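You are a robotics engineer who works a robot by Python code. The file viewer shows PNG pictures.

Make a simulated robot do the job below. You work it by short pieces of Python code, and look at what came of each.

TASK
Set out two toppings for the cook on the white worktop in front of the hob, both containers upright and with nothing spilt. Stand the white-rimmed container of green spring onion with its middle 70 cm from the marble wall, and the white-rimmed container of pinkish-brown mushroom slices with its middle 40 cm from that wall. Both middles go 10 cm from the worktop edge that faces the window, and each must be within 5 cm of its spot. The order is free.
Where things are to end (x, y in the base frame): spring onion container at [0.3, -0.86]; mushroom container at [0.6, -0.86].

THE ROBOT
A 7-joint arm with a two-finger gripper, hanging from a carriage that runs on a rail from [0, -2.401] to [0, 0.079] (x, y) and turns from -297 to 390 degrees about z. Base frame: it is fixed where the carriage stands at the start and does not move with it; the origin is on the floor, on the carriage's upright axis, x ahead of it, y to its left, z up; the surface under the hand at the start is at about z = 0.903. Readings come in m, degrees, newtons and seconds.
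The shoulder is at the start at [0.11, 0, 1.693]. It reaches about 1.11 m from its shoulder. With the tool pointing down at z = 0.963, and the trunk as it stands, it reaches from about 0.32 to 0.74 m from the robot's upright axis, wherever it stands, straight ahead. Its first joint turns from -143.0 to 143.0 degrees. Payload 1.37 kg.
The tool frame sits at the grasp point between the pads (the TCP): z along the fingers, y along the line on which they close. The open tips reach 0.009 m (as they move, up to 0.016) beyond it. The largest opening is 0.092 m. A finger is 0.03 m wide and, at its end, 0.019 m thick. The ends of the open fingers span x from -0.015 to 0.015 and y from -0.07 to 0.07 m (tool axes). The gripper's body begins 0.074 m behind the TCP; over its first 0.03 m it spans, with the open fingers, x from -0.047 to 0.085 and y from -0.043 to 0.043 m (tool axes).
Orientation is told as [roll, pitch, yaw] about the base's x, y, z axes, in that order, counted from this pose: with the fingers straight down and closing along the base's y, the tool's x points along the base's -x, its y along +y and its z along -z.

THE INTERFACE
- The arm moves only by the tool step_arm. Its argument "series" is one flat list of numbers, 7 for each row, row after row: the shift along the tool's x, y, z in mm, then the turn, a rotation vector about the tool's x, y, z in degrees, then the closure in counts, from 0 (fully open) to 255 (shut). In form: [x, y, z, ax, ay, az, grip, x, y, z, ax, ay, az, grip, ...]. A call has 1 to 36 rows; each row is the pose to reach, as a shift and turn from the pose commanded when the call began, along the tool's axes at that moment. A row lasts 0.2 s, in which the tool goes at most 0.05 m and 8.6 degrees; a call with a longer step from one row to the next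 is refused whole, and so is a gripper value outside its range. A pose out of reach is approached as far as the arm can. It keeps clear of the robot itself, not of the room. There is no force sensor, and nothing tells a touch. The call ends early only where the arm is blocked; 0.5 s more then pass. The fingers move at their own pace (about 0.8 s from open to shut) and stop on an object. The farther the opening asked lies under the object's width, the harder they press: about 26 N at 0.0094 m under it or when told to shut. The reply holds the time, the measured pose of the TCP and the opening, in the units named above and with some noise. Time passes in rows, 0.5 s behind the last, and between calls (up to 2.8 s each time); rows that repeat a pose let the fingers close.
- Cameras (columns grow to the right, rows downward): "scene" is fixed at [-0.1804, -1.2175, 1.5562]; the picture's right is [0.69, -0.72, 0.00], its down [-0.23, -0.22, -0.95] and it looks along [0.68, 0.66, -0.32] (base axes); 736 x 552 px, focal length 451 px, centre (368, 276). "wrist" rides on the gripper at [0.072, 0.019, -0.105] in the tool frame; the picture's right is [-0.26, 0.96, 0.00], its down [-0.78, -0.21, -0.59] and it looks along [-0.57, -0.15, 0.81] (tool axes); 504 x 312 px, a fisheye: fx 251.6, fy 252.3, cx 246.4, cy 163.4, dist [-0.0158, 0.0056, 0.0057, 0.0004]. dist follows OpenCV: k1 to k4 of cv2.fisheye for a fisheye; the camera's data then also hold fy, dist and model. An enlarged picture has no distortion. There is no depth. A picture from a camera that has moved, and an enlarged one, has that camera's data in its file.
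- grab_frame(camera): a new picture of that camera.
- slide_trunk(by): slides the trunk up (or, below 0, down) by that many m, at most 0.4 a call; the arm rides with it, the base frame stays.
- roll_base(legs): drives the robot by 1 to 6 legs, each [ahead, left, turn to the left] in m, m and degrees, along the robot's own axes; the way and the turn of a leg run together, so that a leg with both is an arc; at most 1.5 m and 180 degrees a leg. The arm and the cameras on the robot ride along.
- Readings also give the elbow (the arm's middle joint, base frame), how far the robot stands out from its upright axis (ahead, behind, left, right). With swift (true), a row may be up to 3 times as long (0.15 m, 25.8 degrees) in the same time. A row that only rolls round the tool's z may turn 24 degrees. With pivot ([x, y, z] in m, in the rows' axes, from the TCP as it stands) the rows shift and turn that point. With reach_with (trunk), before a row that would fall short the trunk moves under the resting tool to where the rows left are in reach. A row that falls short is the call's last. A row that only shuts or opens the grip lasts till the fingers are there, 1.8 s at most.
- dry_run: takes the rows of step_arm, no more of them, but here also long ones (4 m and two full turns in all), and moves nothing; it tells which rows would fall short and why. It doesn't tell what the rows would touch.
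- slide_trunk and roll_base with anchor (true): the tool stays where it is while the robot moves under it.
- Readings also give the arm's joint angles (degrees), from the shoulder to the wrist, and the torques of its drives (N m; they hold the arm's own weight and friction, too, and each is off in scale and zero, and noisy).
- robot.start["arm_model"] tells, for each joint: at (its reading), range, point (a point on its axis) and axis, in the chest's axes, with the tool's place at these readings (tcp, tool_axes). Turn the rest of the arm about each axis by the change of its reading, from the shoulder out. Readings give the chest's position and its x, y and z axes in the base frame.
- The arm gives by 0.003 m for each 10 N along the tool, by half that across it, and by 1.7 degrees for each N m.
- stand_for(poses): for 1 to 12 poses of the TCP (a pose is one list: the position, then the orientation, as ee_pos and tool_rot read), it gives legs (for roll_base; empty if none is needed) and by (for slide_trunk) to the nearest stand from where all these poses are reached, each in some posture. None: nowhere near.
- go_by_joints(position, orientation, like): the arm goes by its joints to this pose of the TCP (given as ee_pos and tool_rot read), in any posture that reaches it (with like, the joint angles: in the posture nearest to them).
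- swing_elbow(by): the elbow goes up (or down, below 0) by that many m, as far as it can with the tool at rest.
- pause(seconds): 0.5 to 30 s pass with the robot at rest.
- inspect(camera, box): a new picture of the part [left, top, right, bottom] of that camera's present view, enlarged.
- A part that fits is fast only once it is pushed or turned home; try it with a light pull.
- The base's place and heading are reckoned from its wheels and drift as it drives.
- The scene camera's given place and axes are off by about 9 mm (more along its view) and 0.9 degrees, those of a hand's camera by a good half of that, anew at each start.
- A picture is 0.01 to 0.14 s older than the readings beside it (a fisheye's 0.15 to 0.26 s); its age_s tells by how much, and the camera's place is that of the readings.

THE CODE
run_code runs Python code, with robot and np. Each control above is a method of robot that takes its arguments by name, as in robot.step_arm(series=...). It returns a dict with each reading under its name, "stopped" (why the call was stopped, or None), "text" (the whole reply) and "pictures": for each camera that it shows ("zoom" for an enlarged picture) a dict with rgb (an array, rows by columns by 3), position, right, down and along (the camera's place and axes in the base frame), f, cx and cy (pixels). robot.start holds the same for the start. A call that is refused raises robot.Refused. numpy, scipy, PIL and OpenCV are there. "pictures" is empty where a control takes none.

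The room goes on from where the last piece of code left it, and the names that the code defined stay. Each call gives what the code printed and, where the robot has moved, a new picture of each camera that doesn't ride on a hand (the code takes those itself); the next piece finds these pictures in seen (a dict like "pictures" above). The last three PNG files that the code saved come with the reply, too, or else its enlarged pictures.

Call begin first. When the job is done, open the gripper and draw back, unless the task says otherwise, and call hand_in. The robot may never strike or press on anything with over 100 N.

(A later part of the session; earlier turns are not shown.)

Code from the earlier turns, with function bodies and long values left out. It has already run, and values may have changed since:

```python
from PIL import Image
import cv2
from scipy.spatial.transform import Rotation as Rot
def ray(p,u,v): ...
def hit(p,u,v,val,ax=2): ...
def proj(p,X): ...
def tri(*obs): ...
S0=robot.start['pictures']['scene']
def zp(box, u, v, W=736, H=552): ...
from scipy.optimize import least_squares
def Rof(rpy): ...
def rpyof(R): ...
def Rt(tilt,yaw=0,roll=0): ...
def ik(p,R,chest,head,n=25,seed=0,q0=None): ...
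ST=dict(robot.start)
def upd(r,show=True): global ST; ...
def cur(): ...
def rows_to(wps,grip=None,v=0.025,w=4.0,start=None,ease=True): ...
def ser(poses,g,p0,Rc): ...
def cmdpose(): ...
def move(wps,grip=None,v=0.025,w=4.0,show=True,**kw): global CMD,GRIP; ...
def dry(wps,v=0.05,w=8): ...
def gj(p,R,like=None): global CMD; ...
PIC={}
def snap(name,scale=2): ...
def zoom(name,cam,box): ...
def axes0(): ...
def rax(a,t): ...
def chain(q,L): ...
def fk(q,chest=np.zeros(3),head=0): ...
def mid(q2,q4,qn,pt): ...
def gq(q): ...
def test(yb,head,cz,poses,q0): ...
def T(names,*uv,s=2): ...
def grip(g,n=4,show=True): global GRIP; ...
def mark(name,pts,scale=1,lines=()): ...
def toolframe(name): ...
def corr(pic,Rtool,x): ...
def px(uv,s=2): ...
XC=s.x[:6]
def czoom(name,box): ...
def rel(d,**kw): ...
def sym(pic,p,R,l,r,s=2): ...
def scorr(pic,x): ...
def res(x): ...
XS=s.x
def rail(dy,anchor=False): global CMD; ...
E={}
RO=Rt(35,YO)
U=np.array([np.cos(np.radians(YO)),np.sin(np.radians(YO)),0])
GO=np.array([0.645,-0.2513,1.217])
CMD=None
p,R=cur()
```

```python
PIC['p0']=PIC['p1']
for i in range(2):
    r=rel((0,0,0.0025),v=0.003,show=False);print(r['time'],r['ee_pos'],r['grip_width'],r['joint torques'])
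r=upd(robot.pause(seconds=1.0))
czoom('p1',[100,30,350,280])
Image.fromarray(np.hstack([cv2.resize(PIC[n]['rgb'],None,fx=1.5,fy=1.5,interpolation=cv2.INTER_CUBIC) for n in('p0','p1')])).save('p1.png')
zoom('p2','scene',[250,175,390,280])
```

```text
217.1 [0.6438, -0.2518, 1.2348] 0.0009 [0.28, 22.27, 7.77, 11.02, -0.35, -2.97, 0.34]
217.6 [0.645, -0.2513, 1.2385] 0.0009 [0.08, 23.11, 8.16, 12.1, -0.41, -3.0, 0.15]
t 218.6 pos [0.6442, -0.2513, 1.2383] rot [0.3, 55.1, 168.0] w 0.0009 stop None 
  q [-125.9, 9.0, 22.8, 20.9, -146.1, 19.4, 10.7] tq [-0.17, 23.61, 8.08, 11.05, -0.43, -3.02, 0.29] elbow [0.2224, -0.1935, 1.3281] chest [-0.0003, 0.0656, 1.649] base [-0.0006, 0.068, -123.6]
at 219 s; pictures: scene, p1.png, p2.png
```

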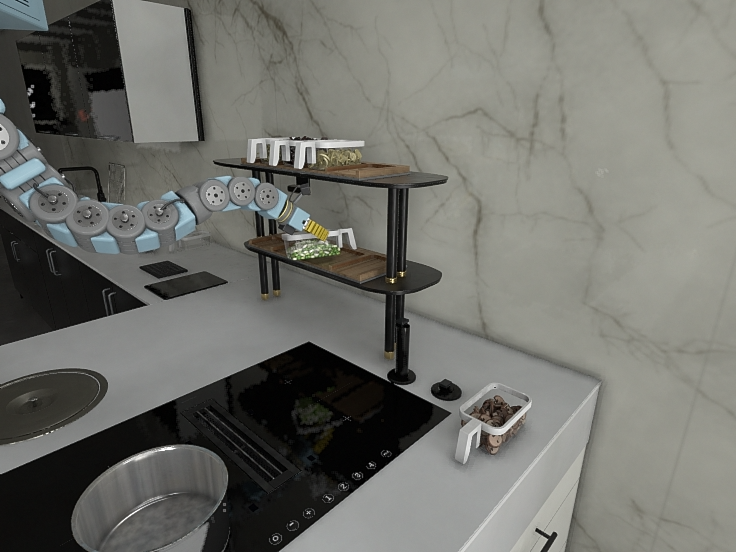

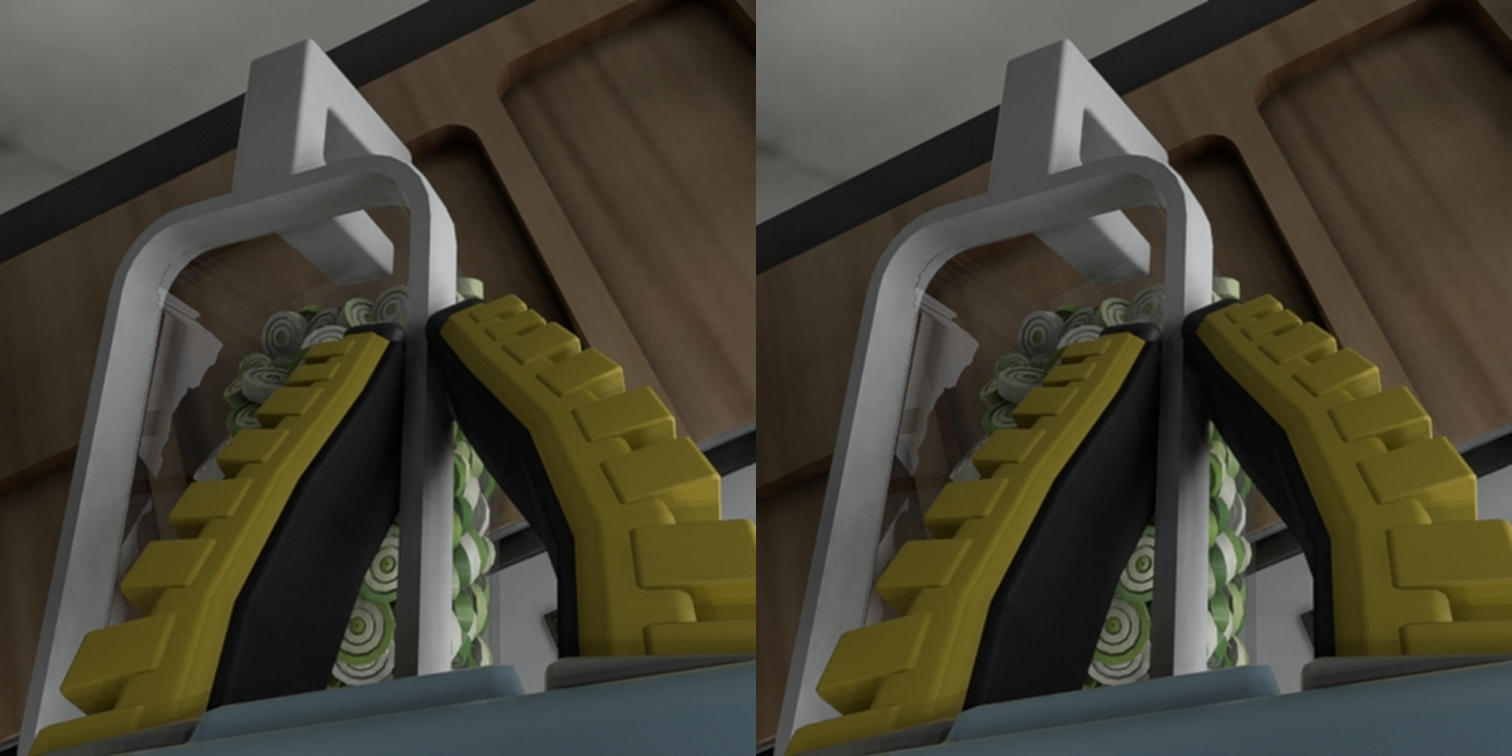

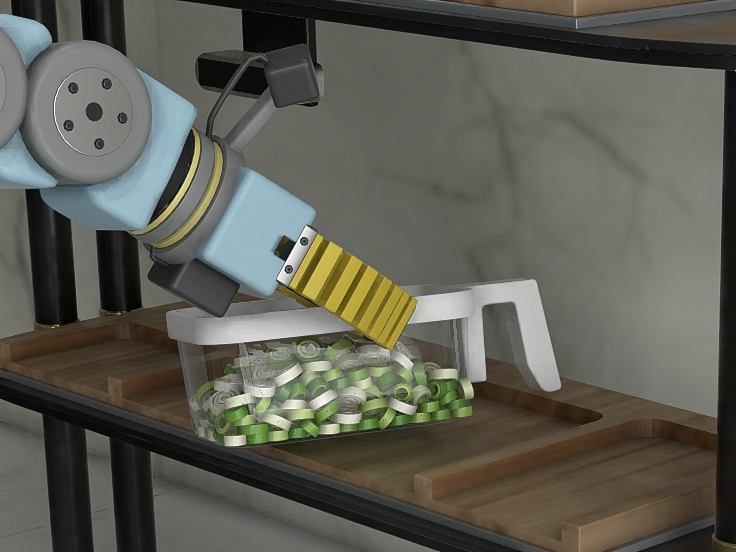

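```python
def fitpose(pic,pts,lines,x0,s=1.5,extra=()):
    def res(x):
        Rc=Rot.from_euler('xyz',x[3:]).as_matrix();r=[]
        for uv,m in pts:
            o,d=ray(pic,*px(uv,s));r+=list(np.cross(x[:3]+Rc@np.array(m)-o,d))
        for uv,m in lines:
            o,d=ray(pic,*px(uv,s));n=np.cross(d,Rc[:,0]);n/=np.linalg.norm(n);r.append(n@(x[:3]+Rc@np.array(m)-o))
        return np.array(r)*1000
    so=least_squares(res,x0,x_scale=0.01);return so.x,so.fun
pts=[((251,61),(0.127,0.010,0)),((309,38),(0.127,-0.010,0)),((232,193),(0.081,0.010,0)),((291,172),(0.081,-0.010,0)),((335,288),(0.081,0.010,-0.056))]
lines=[((430,230),(0,-0.051,0)),((417,670),(0,-0.051,0)),((410,215),(0,-0.0457,0)),((394,670),(0,-0.0457,0)),((112,290),(0,0.051,0)),((20,750),(0,0.051,0)),((456,260),(0,-0.051,-0.016)),((451,660),(0,-0.051,-0.016))]
x,f=fitpose(PIC['p1'],pts,lines,np.r_[0.645,-0.2,1.23,-0.2,0,-0.4])
print(x[:3],np.degrees(x[3:]),f.round(1))
RC=Rot.from_euler('xyz',x[3:]).as_matrix();p,R=cur()
CinT=(R.T@(x[:3]-p),R.T@RC)
def cmodel():
    rim=[(0.081,0.03,0),(0.06,0.051,0),(-0.06,0.051,0),(-0.081,0.03,0),(-0.081,-0.03,0),(-0.06,-0.051,0),(0.06,-0.051,0),(0.081,-0.03,0),(0.081,0.03,0)]
    bot=[(a*0.92,b*0.88,-0.075) for a,b,c in rim]
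    h=[(0.081,-0.01,0),(0.127,-0.01,0),(0.138,-0.01,-0.0645)]
    return [np.array(L) for L in (rim,bot,h)]
PIC['p2']=scorr(PIC['p2'],XS)
mark('p2',[p],1,lines=[x[:3]+L@RC.T for L in cmodel()])
print('lowest',(x[:3]+cmodel()[1]@RC.T).round(3))
def toolfor(c,yaw):
    Rw=Rot.from_euler('z',yaw,degrees=True).as_matrix();Rtool=Rw@CinT[1].T
    return np.array(c)-Rtool@CinT[0],Rtool
print(toolfor((0.285,-0.857,0.976),0))
```

```text
[ 0.6526 -0.1985  1.2319] [ -8.6044  -0.8712 -22.5681] [-0.2 -0.1 -0.3 -0.6 -0.5 -0.9  0.   0.3  0.1 -0.  -0.9 -0.2  1.3  0.6
  1.1  0.2  0.4  0.2 -0.1 -0.7 -0.5 -0.1 -0.1]
lowest [[ 0.728 -0.214  1.155]
 [ 0.717 -0.19   1.152]
 [ 0.616 -0.147  1.15 ]
 [ 0.591 -0.157  1.153]
 [ 0.57  -0.205  1.161]
 [ 0.581 -0.229  1.164]
 [ 0.683 -0.271  1.165]
 [ 0.708 -0.262  1.163]
 [ 0.728 -0.214  1.155]]
(array([ 0.2976, -0.9093,  0.9743]), array([[ 0.5748,  0.1792,  0.7984],
       [-0.0177, -0.9728,  0.2311],
       [ 0.8181, -0.1469, -0.556 ]]))
at 219 s; pictures: p2.png
```

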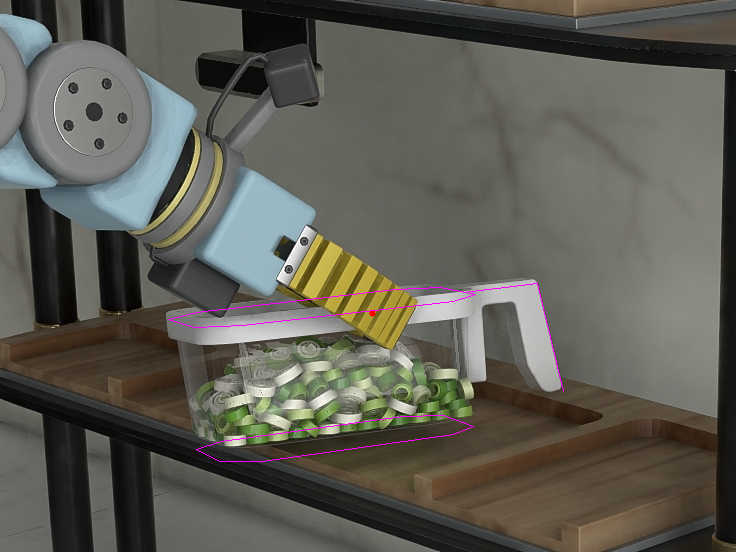

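```python
p,R=cmdpose()
p1_,R1_=toolfor((0.65,-0.2,1.24),-20)
W1=(p+[-0.003,0,0.001],R1_)
W2=toolfor((0.53,-0.215,1.246),-15)
W3=toolfor((0.42,-0.30,1.255),-8)
print(W1[0],W2[0],W3[0])
r=dry([W1,W2,W3],v=0.02,w=4)
assert 'every row' in r['text']
move([W1],v=0.005,w=1.5)
move([W2],v=0.012,w=2)
assert CMD is not None
czoom('p1',[100,30,350,280])
zoom('p2','scene',[220,175,360,280])
```

```text
[ 0.642  -0.2513  1.24  ] [ 0.5286 -0.2688  1.2443] [ 0.4252 -0.3535  1.2533]
every row is in reach
t 220.6 pos [0.6408, -0.2513, 1.2393] rot [-14.6, 54.7, 158.2] w 0.001 stop None 
  q [-120.0, 9.3, 20.7, 20.9, -136.8, 19.0, 5.9] tq [0.06, 24.84, 6.87, 11.29, 0.25, -3.15, 0.25] elbow [0.2139, -0.208, 1.3214] chest [-0.0003, 0.0656, 1.649] base [-0.0006, 0.068, -123.6]
t 223.8 pos [0.5286, -0.2691, 1.244] rot [-15.2, 54.9, 162.9] w 0.001 stop None 
  q [-102.6, 5.2, 23.1, 27.0, -121.4, 20.5, 3.0] tq [-0.34, 20.68, 4.77, 9.2, 0.28, -3.02, 0.35] elbow [0.102, -0.2534, 1.307] chest [-0.0003, 0.0656, 1.649] base [-0.0006, 0.068, -123.6]
at 224 s; pictures: scene, p1.png, p2.png
```

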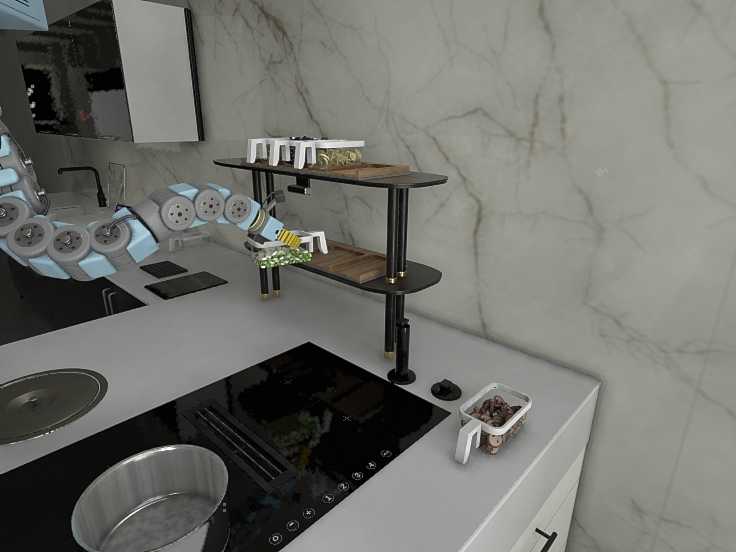

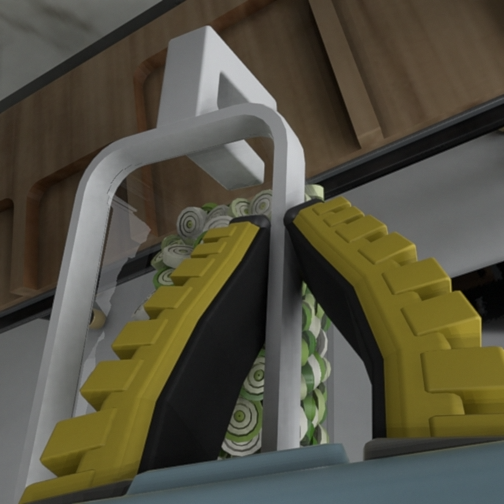

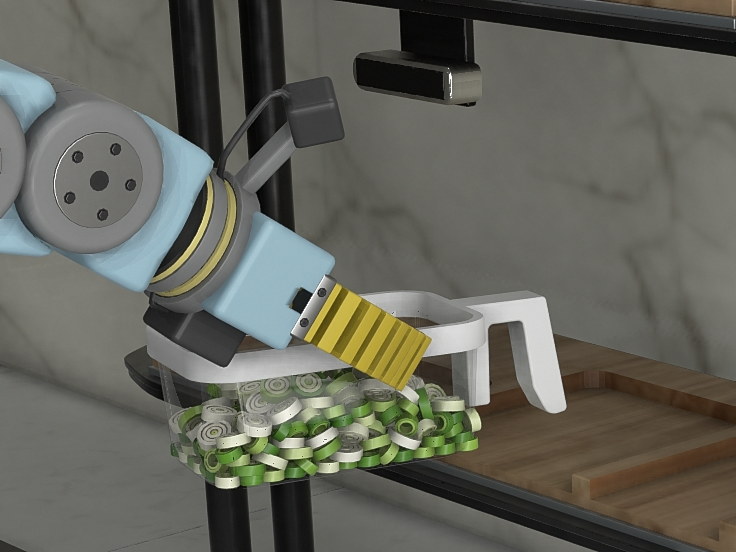

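```python
move([W3],v=0.015,w=2)
assert CMD is not None
W4=toolfor((0.33,-0.40,1.22),0)
poses=[toolfor((0.33,-0.857,1.22),0),toolfor((0.285,-0.857,1.08),0),toolfor((0.285,-0.857,0.976),0)]
for yb,cz in [(-0.38,1.65),(-0.38,1.58),(-0.45,1.65),(-0.45,1.58),(-0.52,1.65)]:
    print(yb,cz);test(yb,-123.6,cz,[(p.round(3),R) for p,R in poses],ST['joint angles'])
dry([W4])
```

```text
t 226.7 pos [0.4245, -0.3524, 1.2552] rot [-14.9, 54.7, 170.2] w 0.001 stop None 
  q [-81.7, 5.9, 22.8, 26.9, -97.9, 23.9, -21.9] tq [-0.91, 18.43, 2.85, 8.0, 1.32, -2.68, 0.27] elbow [0.0175, -0.3036, 1.3151] chest [-0.0002, 0.0656, 1.649] base [-0.0006, 0.068, -123.6]
-0.38 1.65
   [ 0.343 -0.909  1.218] [-73.  10.  21.  19. -89.  30. -56.] [-0.01 -0.8   1.32] minz 1.3
   [ 0.298 -0.909  1.078] [-74.   9.  18.  14. -92.  28. -80.] [-0.02 -0.78  1.26] minz 1.16
   [ 0.298 -0.909  0.974] [ -67.   13.   11.    4. -104.   26. -108.] [ 0.02 -0.8   1.25] minz 1.06
-0.38 1.58
   [ 0.343 -0.909  1.218] [-71.  11.  22.  21. -86.  31. -47.] [-0.01 -0.82  1.28] minz 1.27
   [ 0.298 -0.909  1.078] [-71.   8.  20.  17. -88.  29. -68.] [-0.04 -0.78  1.21] minz 1.16
   [ 0.298 -0.909  0.974] [-74.  10.  17.  11. -94.  28. -87.] [-0.01 -0.78  1.18] minz 1.06
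-0.45 1.65
   [ 0.343 -0.909  1.218] [-72.   6.  21.  24. -87.  28. -45.] [-0.03 -0.84  1.3 ] minz 1.29
   [ 0.298 -0.909  1.078] [-74.   4.  19.  19. -88.  26. -70.] [-0.05 -0.8   1.24] minz 1.16
   [ 0.298 -0.909  0.974] [-77.   6.  15.  12. -91.  25. -92.] [-0.02 -0.8   1.21] minz 1.06
-0.45 1.58
   [ 0.343 -0.909  1.218] [-69.   8.  23.  26. -83.  29. -36.] [-0.03 -0.86  1.27] minz 1.25
   [ 0.298 -0.909  1.078] [-70.   5.  21.  22. -86.  27. -58.] [-0.07 -0.81  1.2 ] minz 1.16
   [ 0.298 -0.909  0.974] [-76.   5.  18.  17. -88.  26. -76.] [-0.04 -0.8   1.16] minz 1.06
-0.52 1.65
   [ 0.343 -0.909  1.218] [-70.   4.  22.  28. -88.  26. -36.] [-0.05 -0.87  1.29] minz 1.28
   [ 0.298 -0.909  1.078] [-74.   1.  20.  23. -88.  24. -61.] [-0.08 -0.82  1.23] minz 1.16
   [ 0.298 -0.909  0.974] [-80.   2.  16.  17. -89.  22. -82.] [-0.05 -0.81  1.19] minz 1.06
every row is in reach
at 227 s; pictures: scene
```

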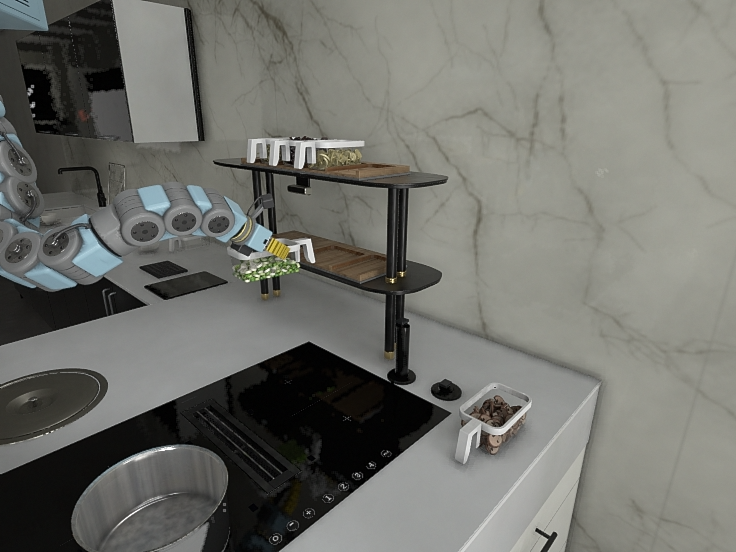

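```python
move([toolfor((0.33,-0.375,1.21),0)],v=0.015,w=2)
assert CMD is not None
rail(-0.48)
upd(robot.slide_trunk(by=-0.04));CMD=None
W5=toolfor((0.285,-0.857,1.02),0);W6=toolfor((0.285,-0.857,0.972),0)
r=dry([W5,W6]);assert 'every row' in r['text']
move([W5],v=0.015,w=2)
upd(robot.pause(seconds=0.5),False)
czoom('p1',[100,30,350,280])
Image.fromarray(cv2.resize(PIC['p1']['rgb'],None,fx=1.5,fy=1.5,interpolation=cv2.INTER_CUBIC)).save('p1.png')
snap('e')
zoom('p2','scene',[280,380,540,552])
```

```text
t 229.1 pos [0.3425, -0.4271, 1.2089] rot [-15.0, 54.7, 177.9] w 0.001 stop None 
  q [-71.7, 7.7, 20.2, 21.8, -89.2, 28.7, -51.0] tq [-0.45, 20.38, 3.72, 6.6, 2.62, -1.29, 0.26] elbow [-0.02, -0.3332, 1.3022] chest [-0.0002, 0.0657, 1.649] base [-0.0006, 0.068, -123.6]
t 232.0 pos [0.3442, -0.9009, 1.2099] rot [-15.0, 54.6, 178.2] w 0.001 stop None 
  q [-71.7, 7.7, 20.2, 21.8, -89.2, 28.7, -50.9] tq [-0.73, 20.53, 3.75, 8.34, 2.36, -1.32, 0.26] elbow [-0.0235, -0.8072, 1.3009] chest [-0.0002, -0.4093, 1.6482] base [0.0036, -0.4108, -123.0]
t 233.1 pos [0.3468, -0.9004, 1.1687] rot [-15.0, 54.6, 178.1] w 0.001 stop None 
  q [-71.7, 7.7, 20.2, 21.8, -89.0, 28.7, -50.9] tq [-0.99, 20.72, 3.99, 8.28, 2.37, -1.4, 0.29] elbow [-0.0211, -0.8055, 1.2617] chest [-0.0006, -0.4089, 1.6091] base [0.0036, -0.4113, -123.0]
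every row is in reach
t 236.1 pos [0.2977, -0.9099, 1.0194] rot [-14.9, 54.8, 178.3] w 0.001 stop None 
  q [-72.3, 6.9, 17.0, 15.4, -92.1, 27.3, -78.6] tq [-0.56, 19.92, 5.06, 9.46, 2.6, -0.27, 0.31] elbow [-0.0314, -0.782, 1.2009] chest [-0.0006, -0.4089, 1.6091] base [0.0036, -0.4113, -123.0]
at 237 s; pictures: scene, p1.png, e.png, p2.png
```

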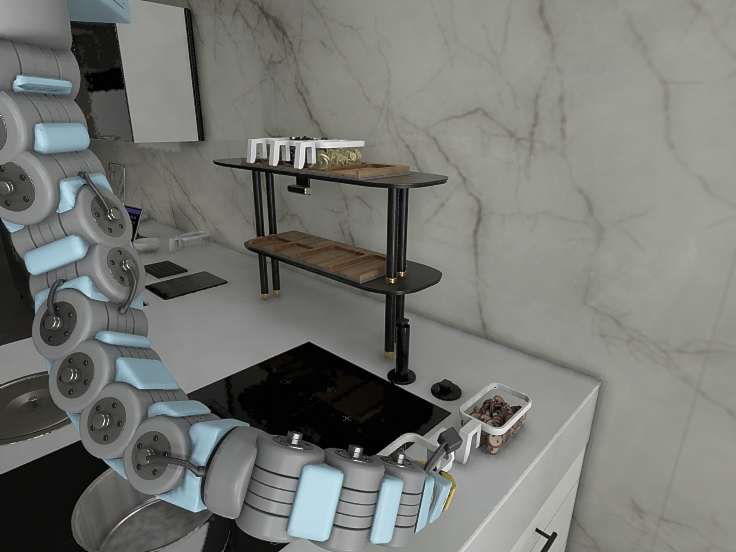

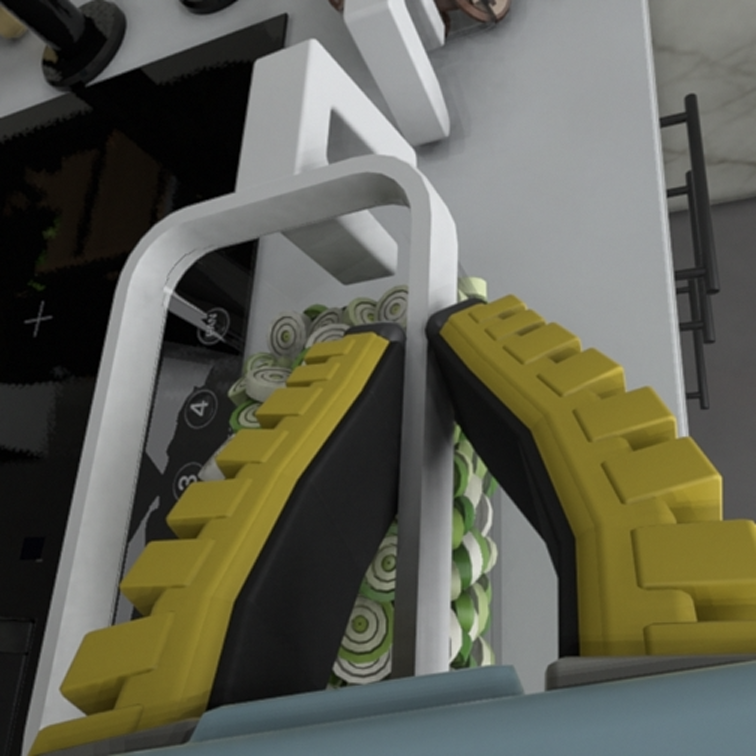

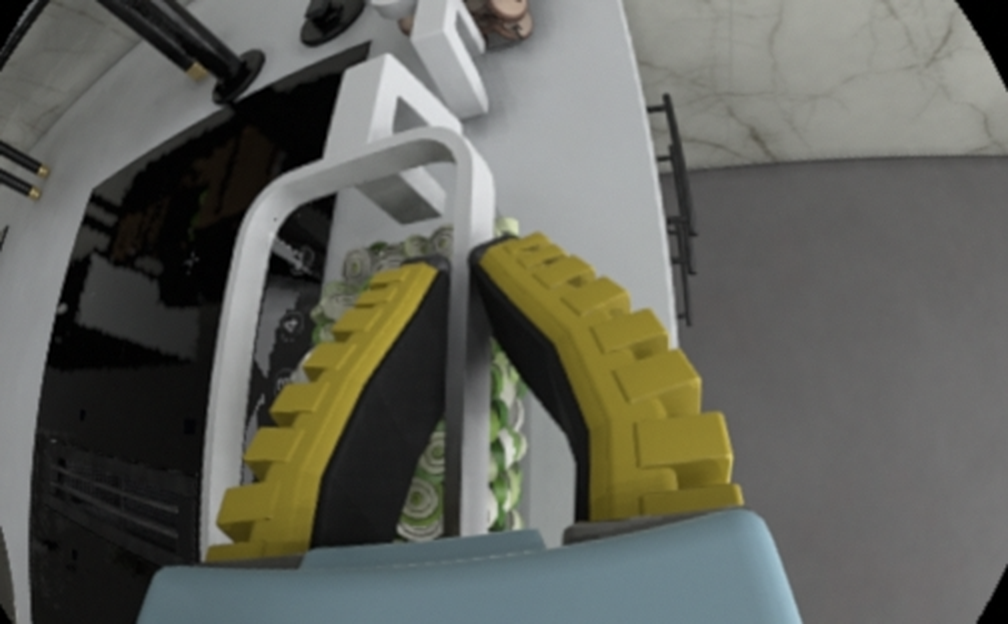

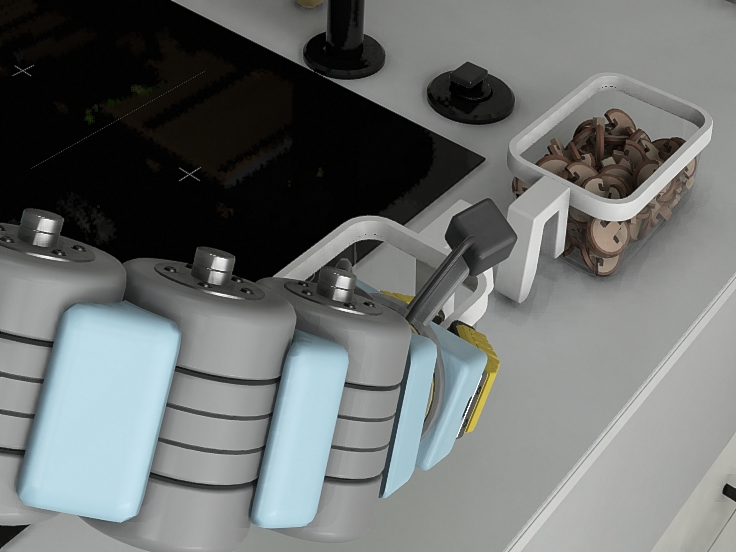

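```python
print('edge',[hit(PIC['p1'],*px(uv,1.5),0.901)[:2] for uv in [(648,20),(667,200),(686,420)]],'mush handle',hit(PIC['p1'],*px((448,138),1.5),0.91),'hob corner',hit(PIC['p1'],*px((287,14),1.5),0.905))
CMD=None
move([toolfor((0.285,-0.857,0.986),0)],v=0.008)
base=[]
for i in range(10):
    r=rel((0,0,-0.002),v=0.003,show=False);t=r['joint torques'];print(r['time'],r['ee_pos'],r['grip_width'],t)
    if t[1]<14.0 and t[3]<5.5: break
czoom('p1',[100,30,350,280])
Image.fromarray(cv2.resize(PIC['p1']['rgb'],None,fx=1.5,fy=1.5,interpolation=cv2.INTER_CUBIC)).save('p1.png')
```

```text
edge [array([ 0.5135, -0.9604]), array([ 0.4163, -0.9608]), array([ 0.3214, -0.9596])] mush handle [ 0.4684 -0.8654  0.91  ] hob corner [ 0.5975 -0.7544  0.905 ]
t 238.4 pos [0.2959, -0.9082, 0.9838] rot [-14.9, 54.8, 178.3] w 0.001 stop None 
  q [-73.0, 7.5, 15.8, 13.1, -93.6, 26.8, -85.7] tq [-1.37, 19.01, 4.75, 9.05, 2.61, 0.2, 0.32] elbow [-0.0192, -0.7818, 1.1904] chest [-0.0005, -0.4089, 1.6091] base [0.0036, -0.4113, -123.0]
238.9 [0.296, -0.9085, 0.9818] 0.001 [-0.97, 19.78, 5.77, 9.87, 2.58, 0.03, 0.23]
239.6 [0.2957, -0.9103, 0.9801] 0.001 [-0.89, 17.59, 4.79, 10.42, 2.65, 0.35, 0.34]
240.1 [0.2955, -0.9087, 0.9772] 0.001 [-1.06, 18.77, 4.61, 10.0, 2.55, 0.41, 0.28]
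240.7 [0.2962, -0.9084, 0.9764] 0.001 [0.41, 18.93, 4.27, 10.59, 2.67, 0.42, 0.22]
241.3 [0.2961, -0.9096, 0.9738] 0.001 [-0.44, 19.64, 4.94, 9.39, 2.72, 0.36, 0.34]
241.9 [0.2955, -0.9102, 0.9722] 0.0005 [-0.97, 17.2, 5.08, 9.17, 2.32, 0.03, 0.3]
242.2 [0.2966, -0.9099, 0.971] 0.0006 [-0.4, 17.42, 5.19, 6.44, 2.44, 0.35, 0.17]
242.6 [0.297, -0.9086, 0.9695] 0.0006 [-0.32, 15.55, 5.23, 6.97, 2.1, 0.07, 0.17]
242.9 [0.2971, -0.9086, 0.9694] 0.0013 [0.59, 5.46, 7.76, -1.17, 0.45, -1.26, 0.22]
at 243 s; pictures: scene, p1.png
```

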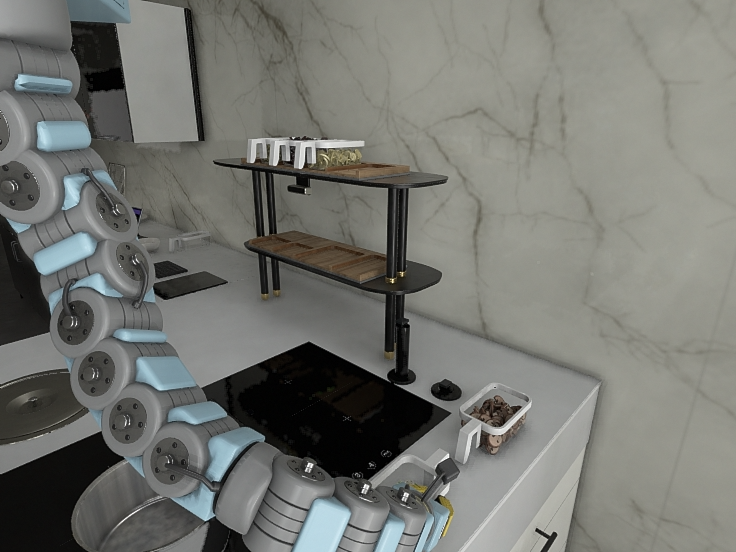

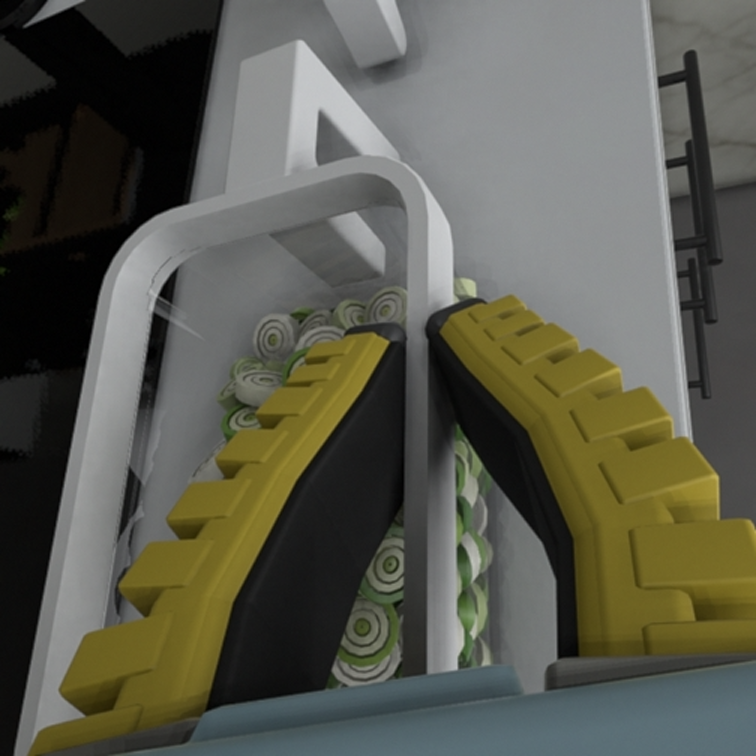

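```python
rel((0,0,0.0015),v=0.003,show=False)
grip(185,3)
czoom('p0',[100,30,350,280])
rel((-0.005,0,0.04),v=0.006)
czoom('p1',[100,30,350,280])
p,R=cmdpose()
move([(p+[-0.01,0.03,0.11],Rt(35,0))],v=0.015,w=3)
grip(0,2)
upd(robot.pause(seconds=0.5),False)
snap('f')
```

```text
t 244.3 pos [0.2958, -0.9093, 0.967] rot [-15.2, 54.9, 178.2] w 0.026 stop None 
  q [-73.1, 8.0, 15.0, 11.7, -94.3, 26.6, -89.8] tq [-0.33, 14.9, 4.6, 5.54, 1.95, -0.01, 0.25] elbow [-0.0099, -0.7826, 1.1872] chest [-0.0005, -0.409, 1.6091] base [0.0036, -0.4113, -123.0]
t 246.5 pos [0.2916, -0.9092, 1.0076] rot [-15.2, 54.8, 178.0] w 0.026 stop None 
  q [-72.2, 6.9, 16.8, 14.8, -92.1, 27.2, -80.9] tq [0.24, 14.15, 4.91, 6.42, 2.07, -0.08, 0.21] elbow [-0.029, -0.7808, 1.1951] chest [-0.0005, -0.409, 1.6091] base [0.0036, -0.4113, -123.0]
t 249.0 pos [0.2816, -0.8795, 1.1173] rot [0.2, 55.0, -179.8] w 0.026 stop None 
  q [-67.1, 1.2, 25.2, 26.4, -88.8, 21.2, -48.4] tq [-0.48, 12.48, 3.87, 5.63, 1.31, -0.92, 0.15] elbow [-0.1069, -0.7396, 1.2366] chest [-0.0005, -0.409, 1.6091] base [0.0036, -0.4113, -123.0]
t 249.9 pos [0.2815, -0.8796, 1.1174] rot [0.2, 55.0, -179.8] w 0.0915 stop None 
  q [-67.1, 1.2, 25.2, 26.4, -88.8, 21.2, -48.4] tq [-0.37, 12.28, 4.54, 5.65, 1.15, -0.67, 0.14] elbow [-0.1069, -0.7396, 1.2366] chest [-0.0005, -0.409, 1.6091] base [0.0036, -0.4113, -123.0]
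at 250 s; pictures: scene, p0.png, p1.png, f.png
```

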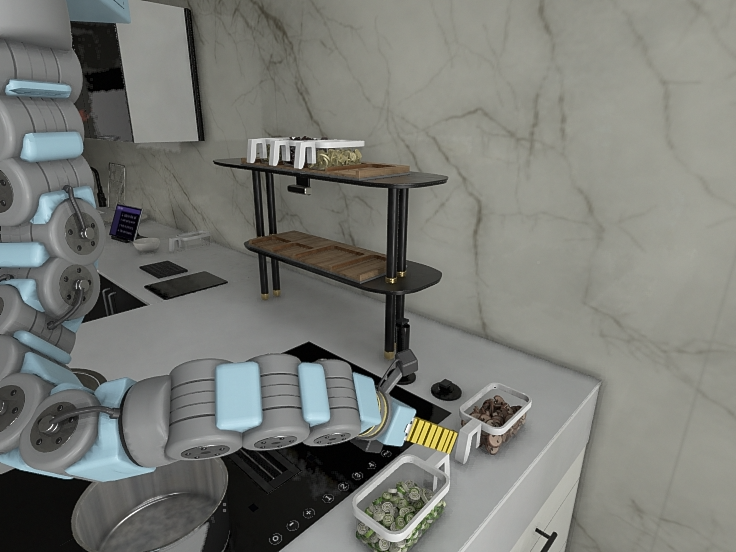

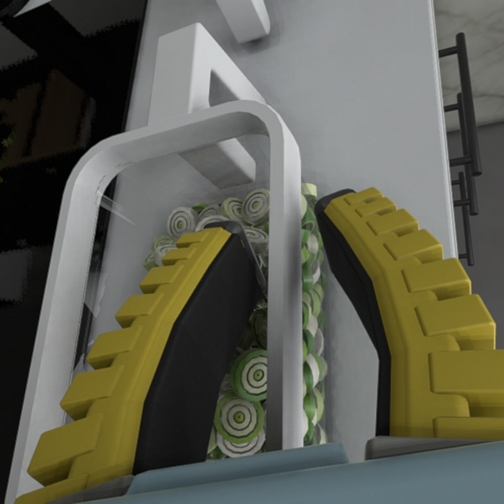

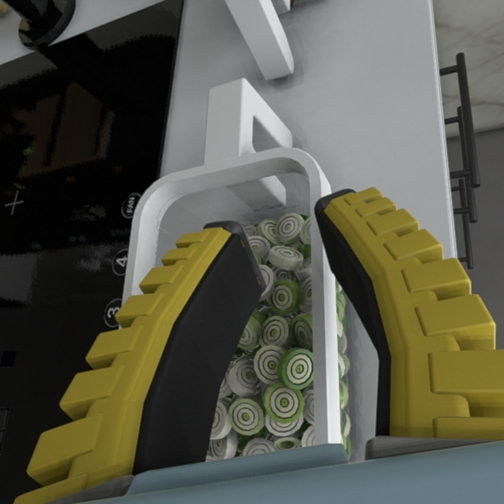

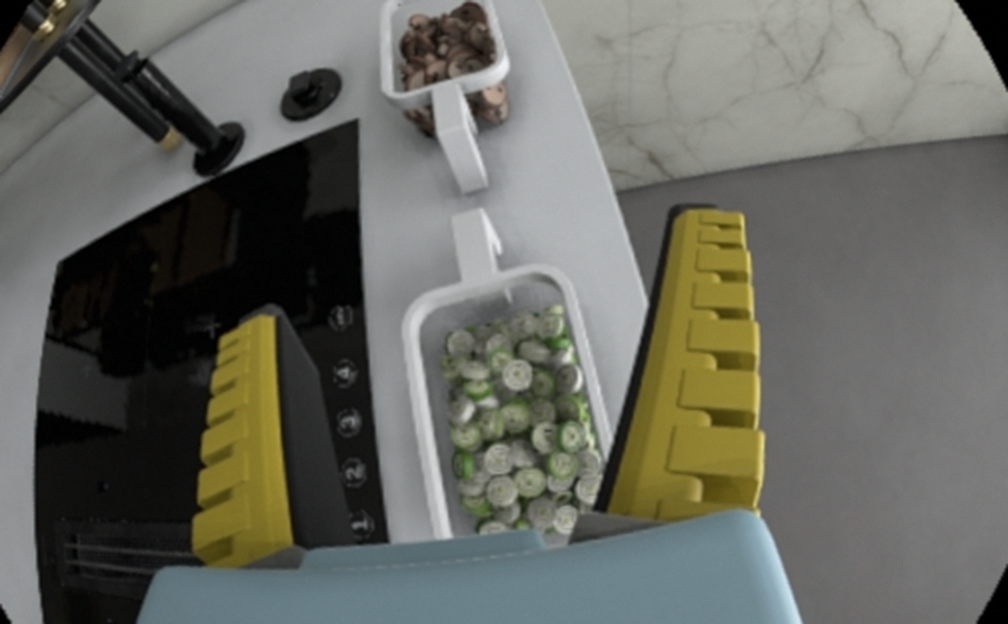

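```python
pc=corr(PIC['f'],cur()[1],XC)
for n,uv in dict(rootL=(461,284),rootR=(496,275),hL=(452,215),hR=(483,208),left=(402,330),left2=(431,530),right=(580,310),right2=(607,440),mrootL=(431,87),mrootR=(459,80)).items(): print(n,hit(pc,*px(uv),0.974))
print('edge',hit(pc,*px((612,190)),0.901),hit(pc,*px((645,300)),0.901))
move([((0.30,-0.88,1.25),Rt(25,0))],v=0.03)
upd(robot.pause(seconds=0.5),False)
snap('g');pc=corr(PIC['g'],cur()[1],XC)
rail(0.40)
zoom('z0','scene',[330,355,610,552])
zoom('z1','scene',[205,115,455,305])
```

```text
rootL [ 0.3613 -0.846   0.974 ]
rootR [ 0.3615 -0.8672  0.974 ]
hL [ 0.4094 -0.8469  0.974 ]
hR [ 0.4085 -0.8669  0.974 ]
left [ 0.3419 -0.8068  0.974 ]
left2 [ 0.2266 -0.8084  0.974 ]
right [ 0.3292 -0.9094  0.974 ]
right2 [ 0.2574 -0.9084  0.974 ]
mrootL [ 0.5305 -0.8449  0.974 ]
mrootR [ 0.529 -0.867  0.974]
edge [ 0.445  -0.9589  0.901 ] [ 0.3515 -0.958   0.901 ]
t 252.1 pos [0.2976, -0.8812, 1.2489] rot [-0.1, 64.8, 179.5] w 0.0915 stop None 
  q [-57.6, 3.7, 24.4, 29.9, -82.8, 22.2, -37.6] tq [-1.68, 12.79, 1.93, 4.48, 1.28, -0.97, 0.11] elbow [-0.107, -0.7603, 1.2735] chest [0.0004, -0.4102, 1.608] base [0.0036, -0.4113, -123.0]
t 255.2 pos [0.2982, -0.4825, 1.2488] rot [-0.2, 64.9, 179.4] w 0.0915 stop None 
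  q [-57.6, 3.7, 24.4, 29.9, -82.8, 22.2, -37.8] tq [-0.29, 12.41, 2.34, 4.83, 1.33, -0.98, 0.08] elbow [-0.1053, -0.3614, 1.2722] chest [0.0001, -0.0107, 1.607] base [-0.0009, -0.0126, -123.1]
at 255 s; pictures: scene, g.png, z0.png, z1.png
```

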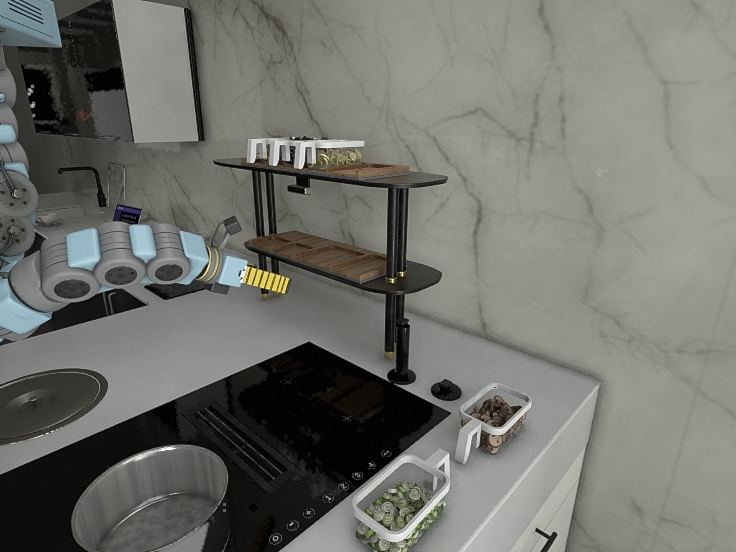

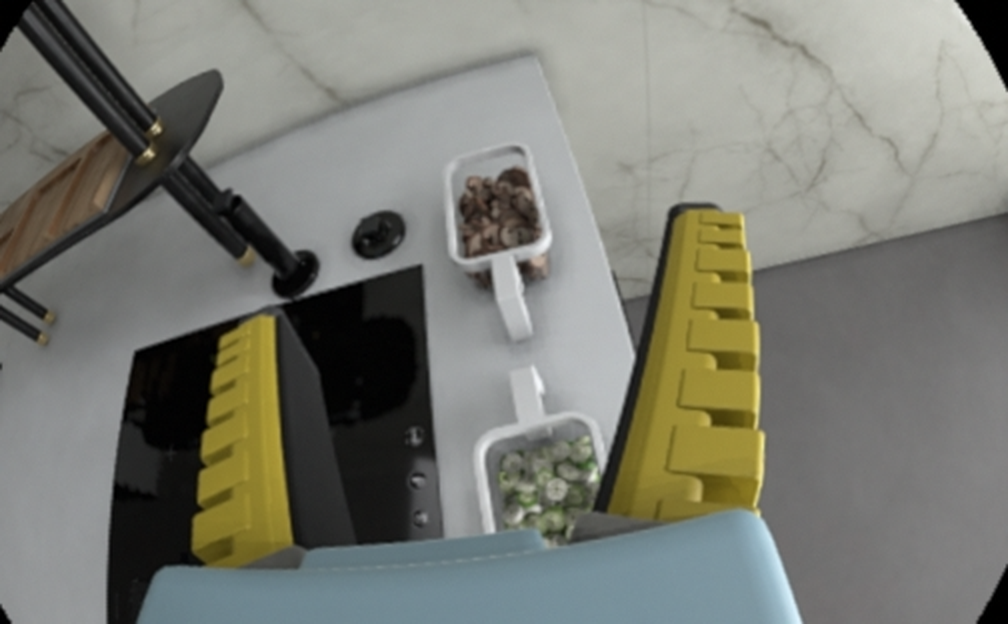

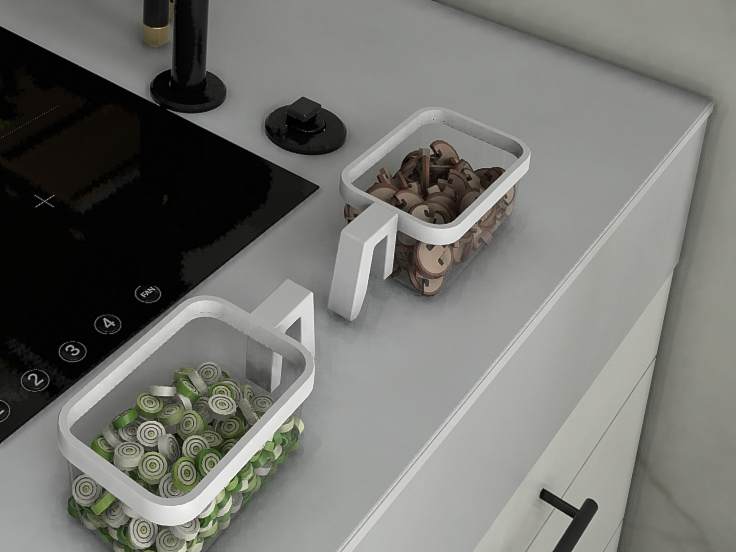

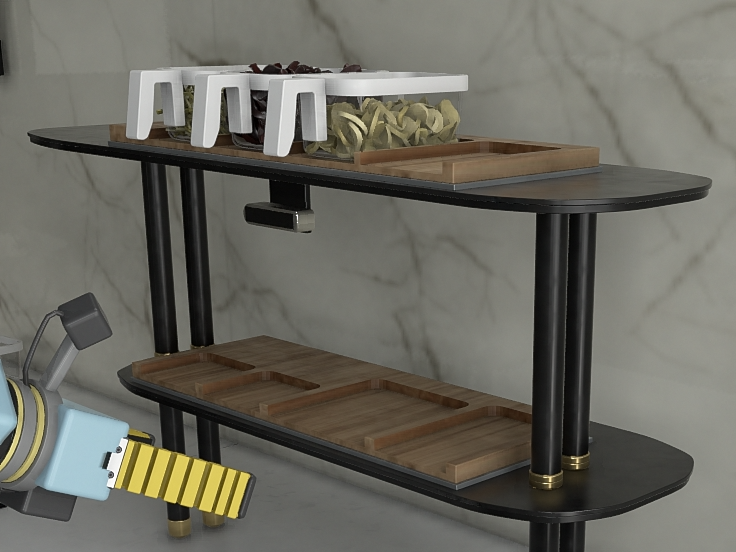

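```python
corner=hit(pc,*px((535,54)),0.901);print('corner',corner)
on=(hit(pc,*px((517,423)),0.974)+hit(pc,*px((545,417)),0.974))/2-[0.081,0,0]
mu=(hit(pc,*px((491,258)),0.974)+hit(pc,*px((513,253)),0.974))/2+[0.081,0,0]
for n,c in(('onion',on),('mushroom',mu)): print(n,c,'from wall',round(corner[0]-c[0],3),'from edge',round(c[1]-corner[1],3))
now=robot.grab_frame(camera='scene')['pictures']['scene']['rgb']
d=np.abs(cv2.GaussianBlur(now,(3,3),0).astype(int)-cv2.GaussianBlur(S0['rgb'],(3,3),0)).max(2)
Image.fromarray(np.clip(d*4,0,255).astype(np.uint8)).save('diff.png')
```

```text
corner [ 0.9927 -0.9625  0.901 ]
onion [ 0.2829 -0.8573  0.974 ] from wall 0.71 from edge 0.105
mushroom [ 0.6113 -0.8563  0.974 ] from wall 0.381 from edge 0.106
at 255 s; pictures: diff.png
```

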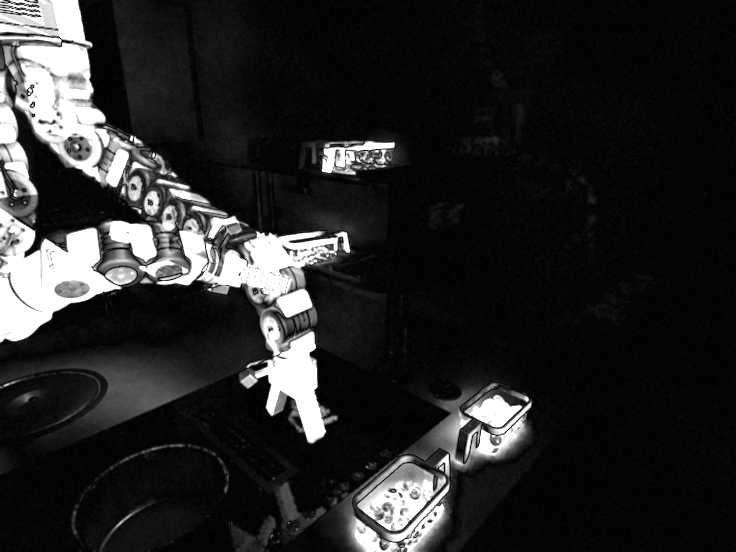

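Request:
hand_in()

```text
Handed in.
```

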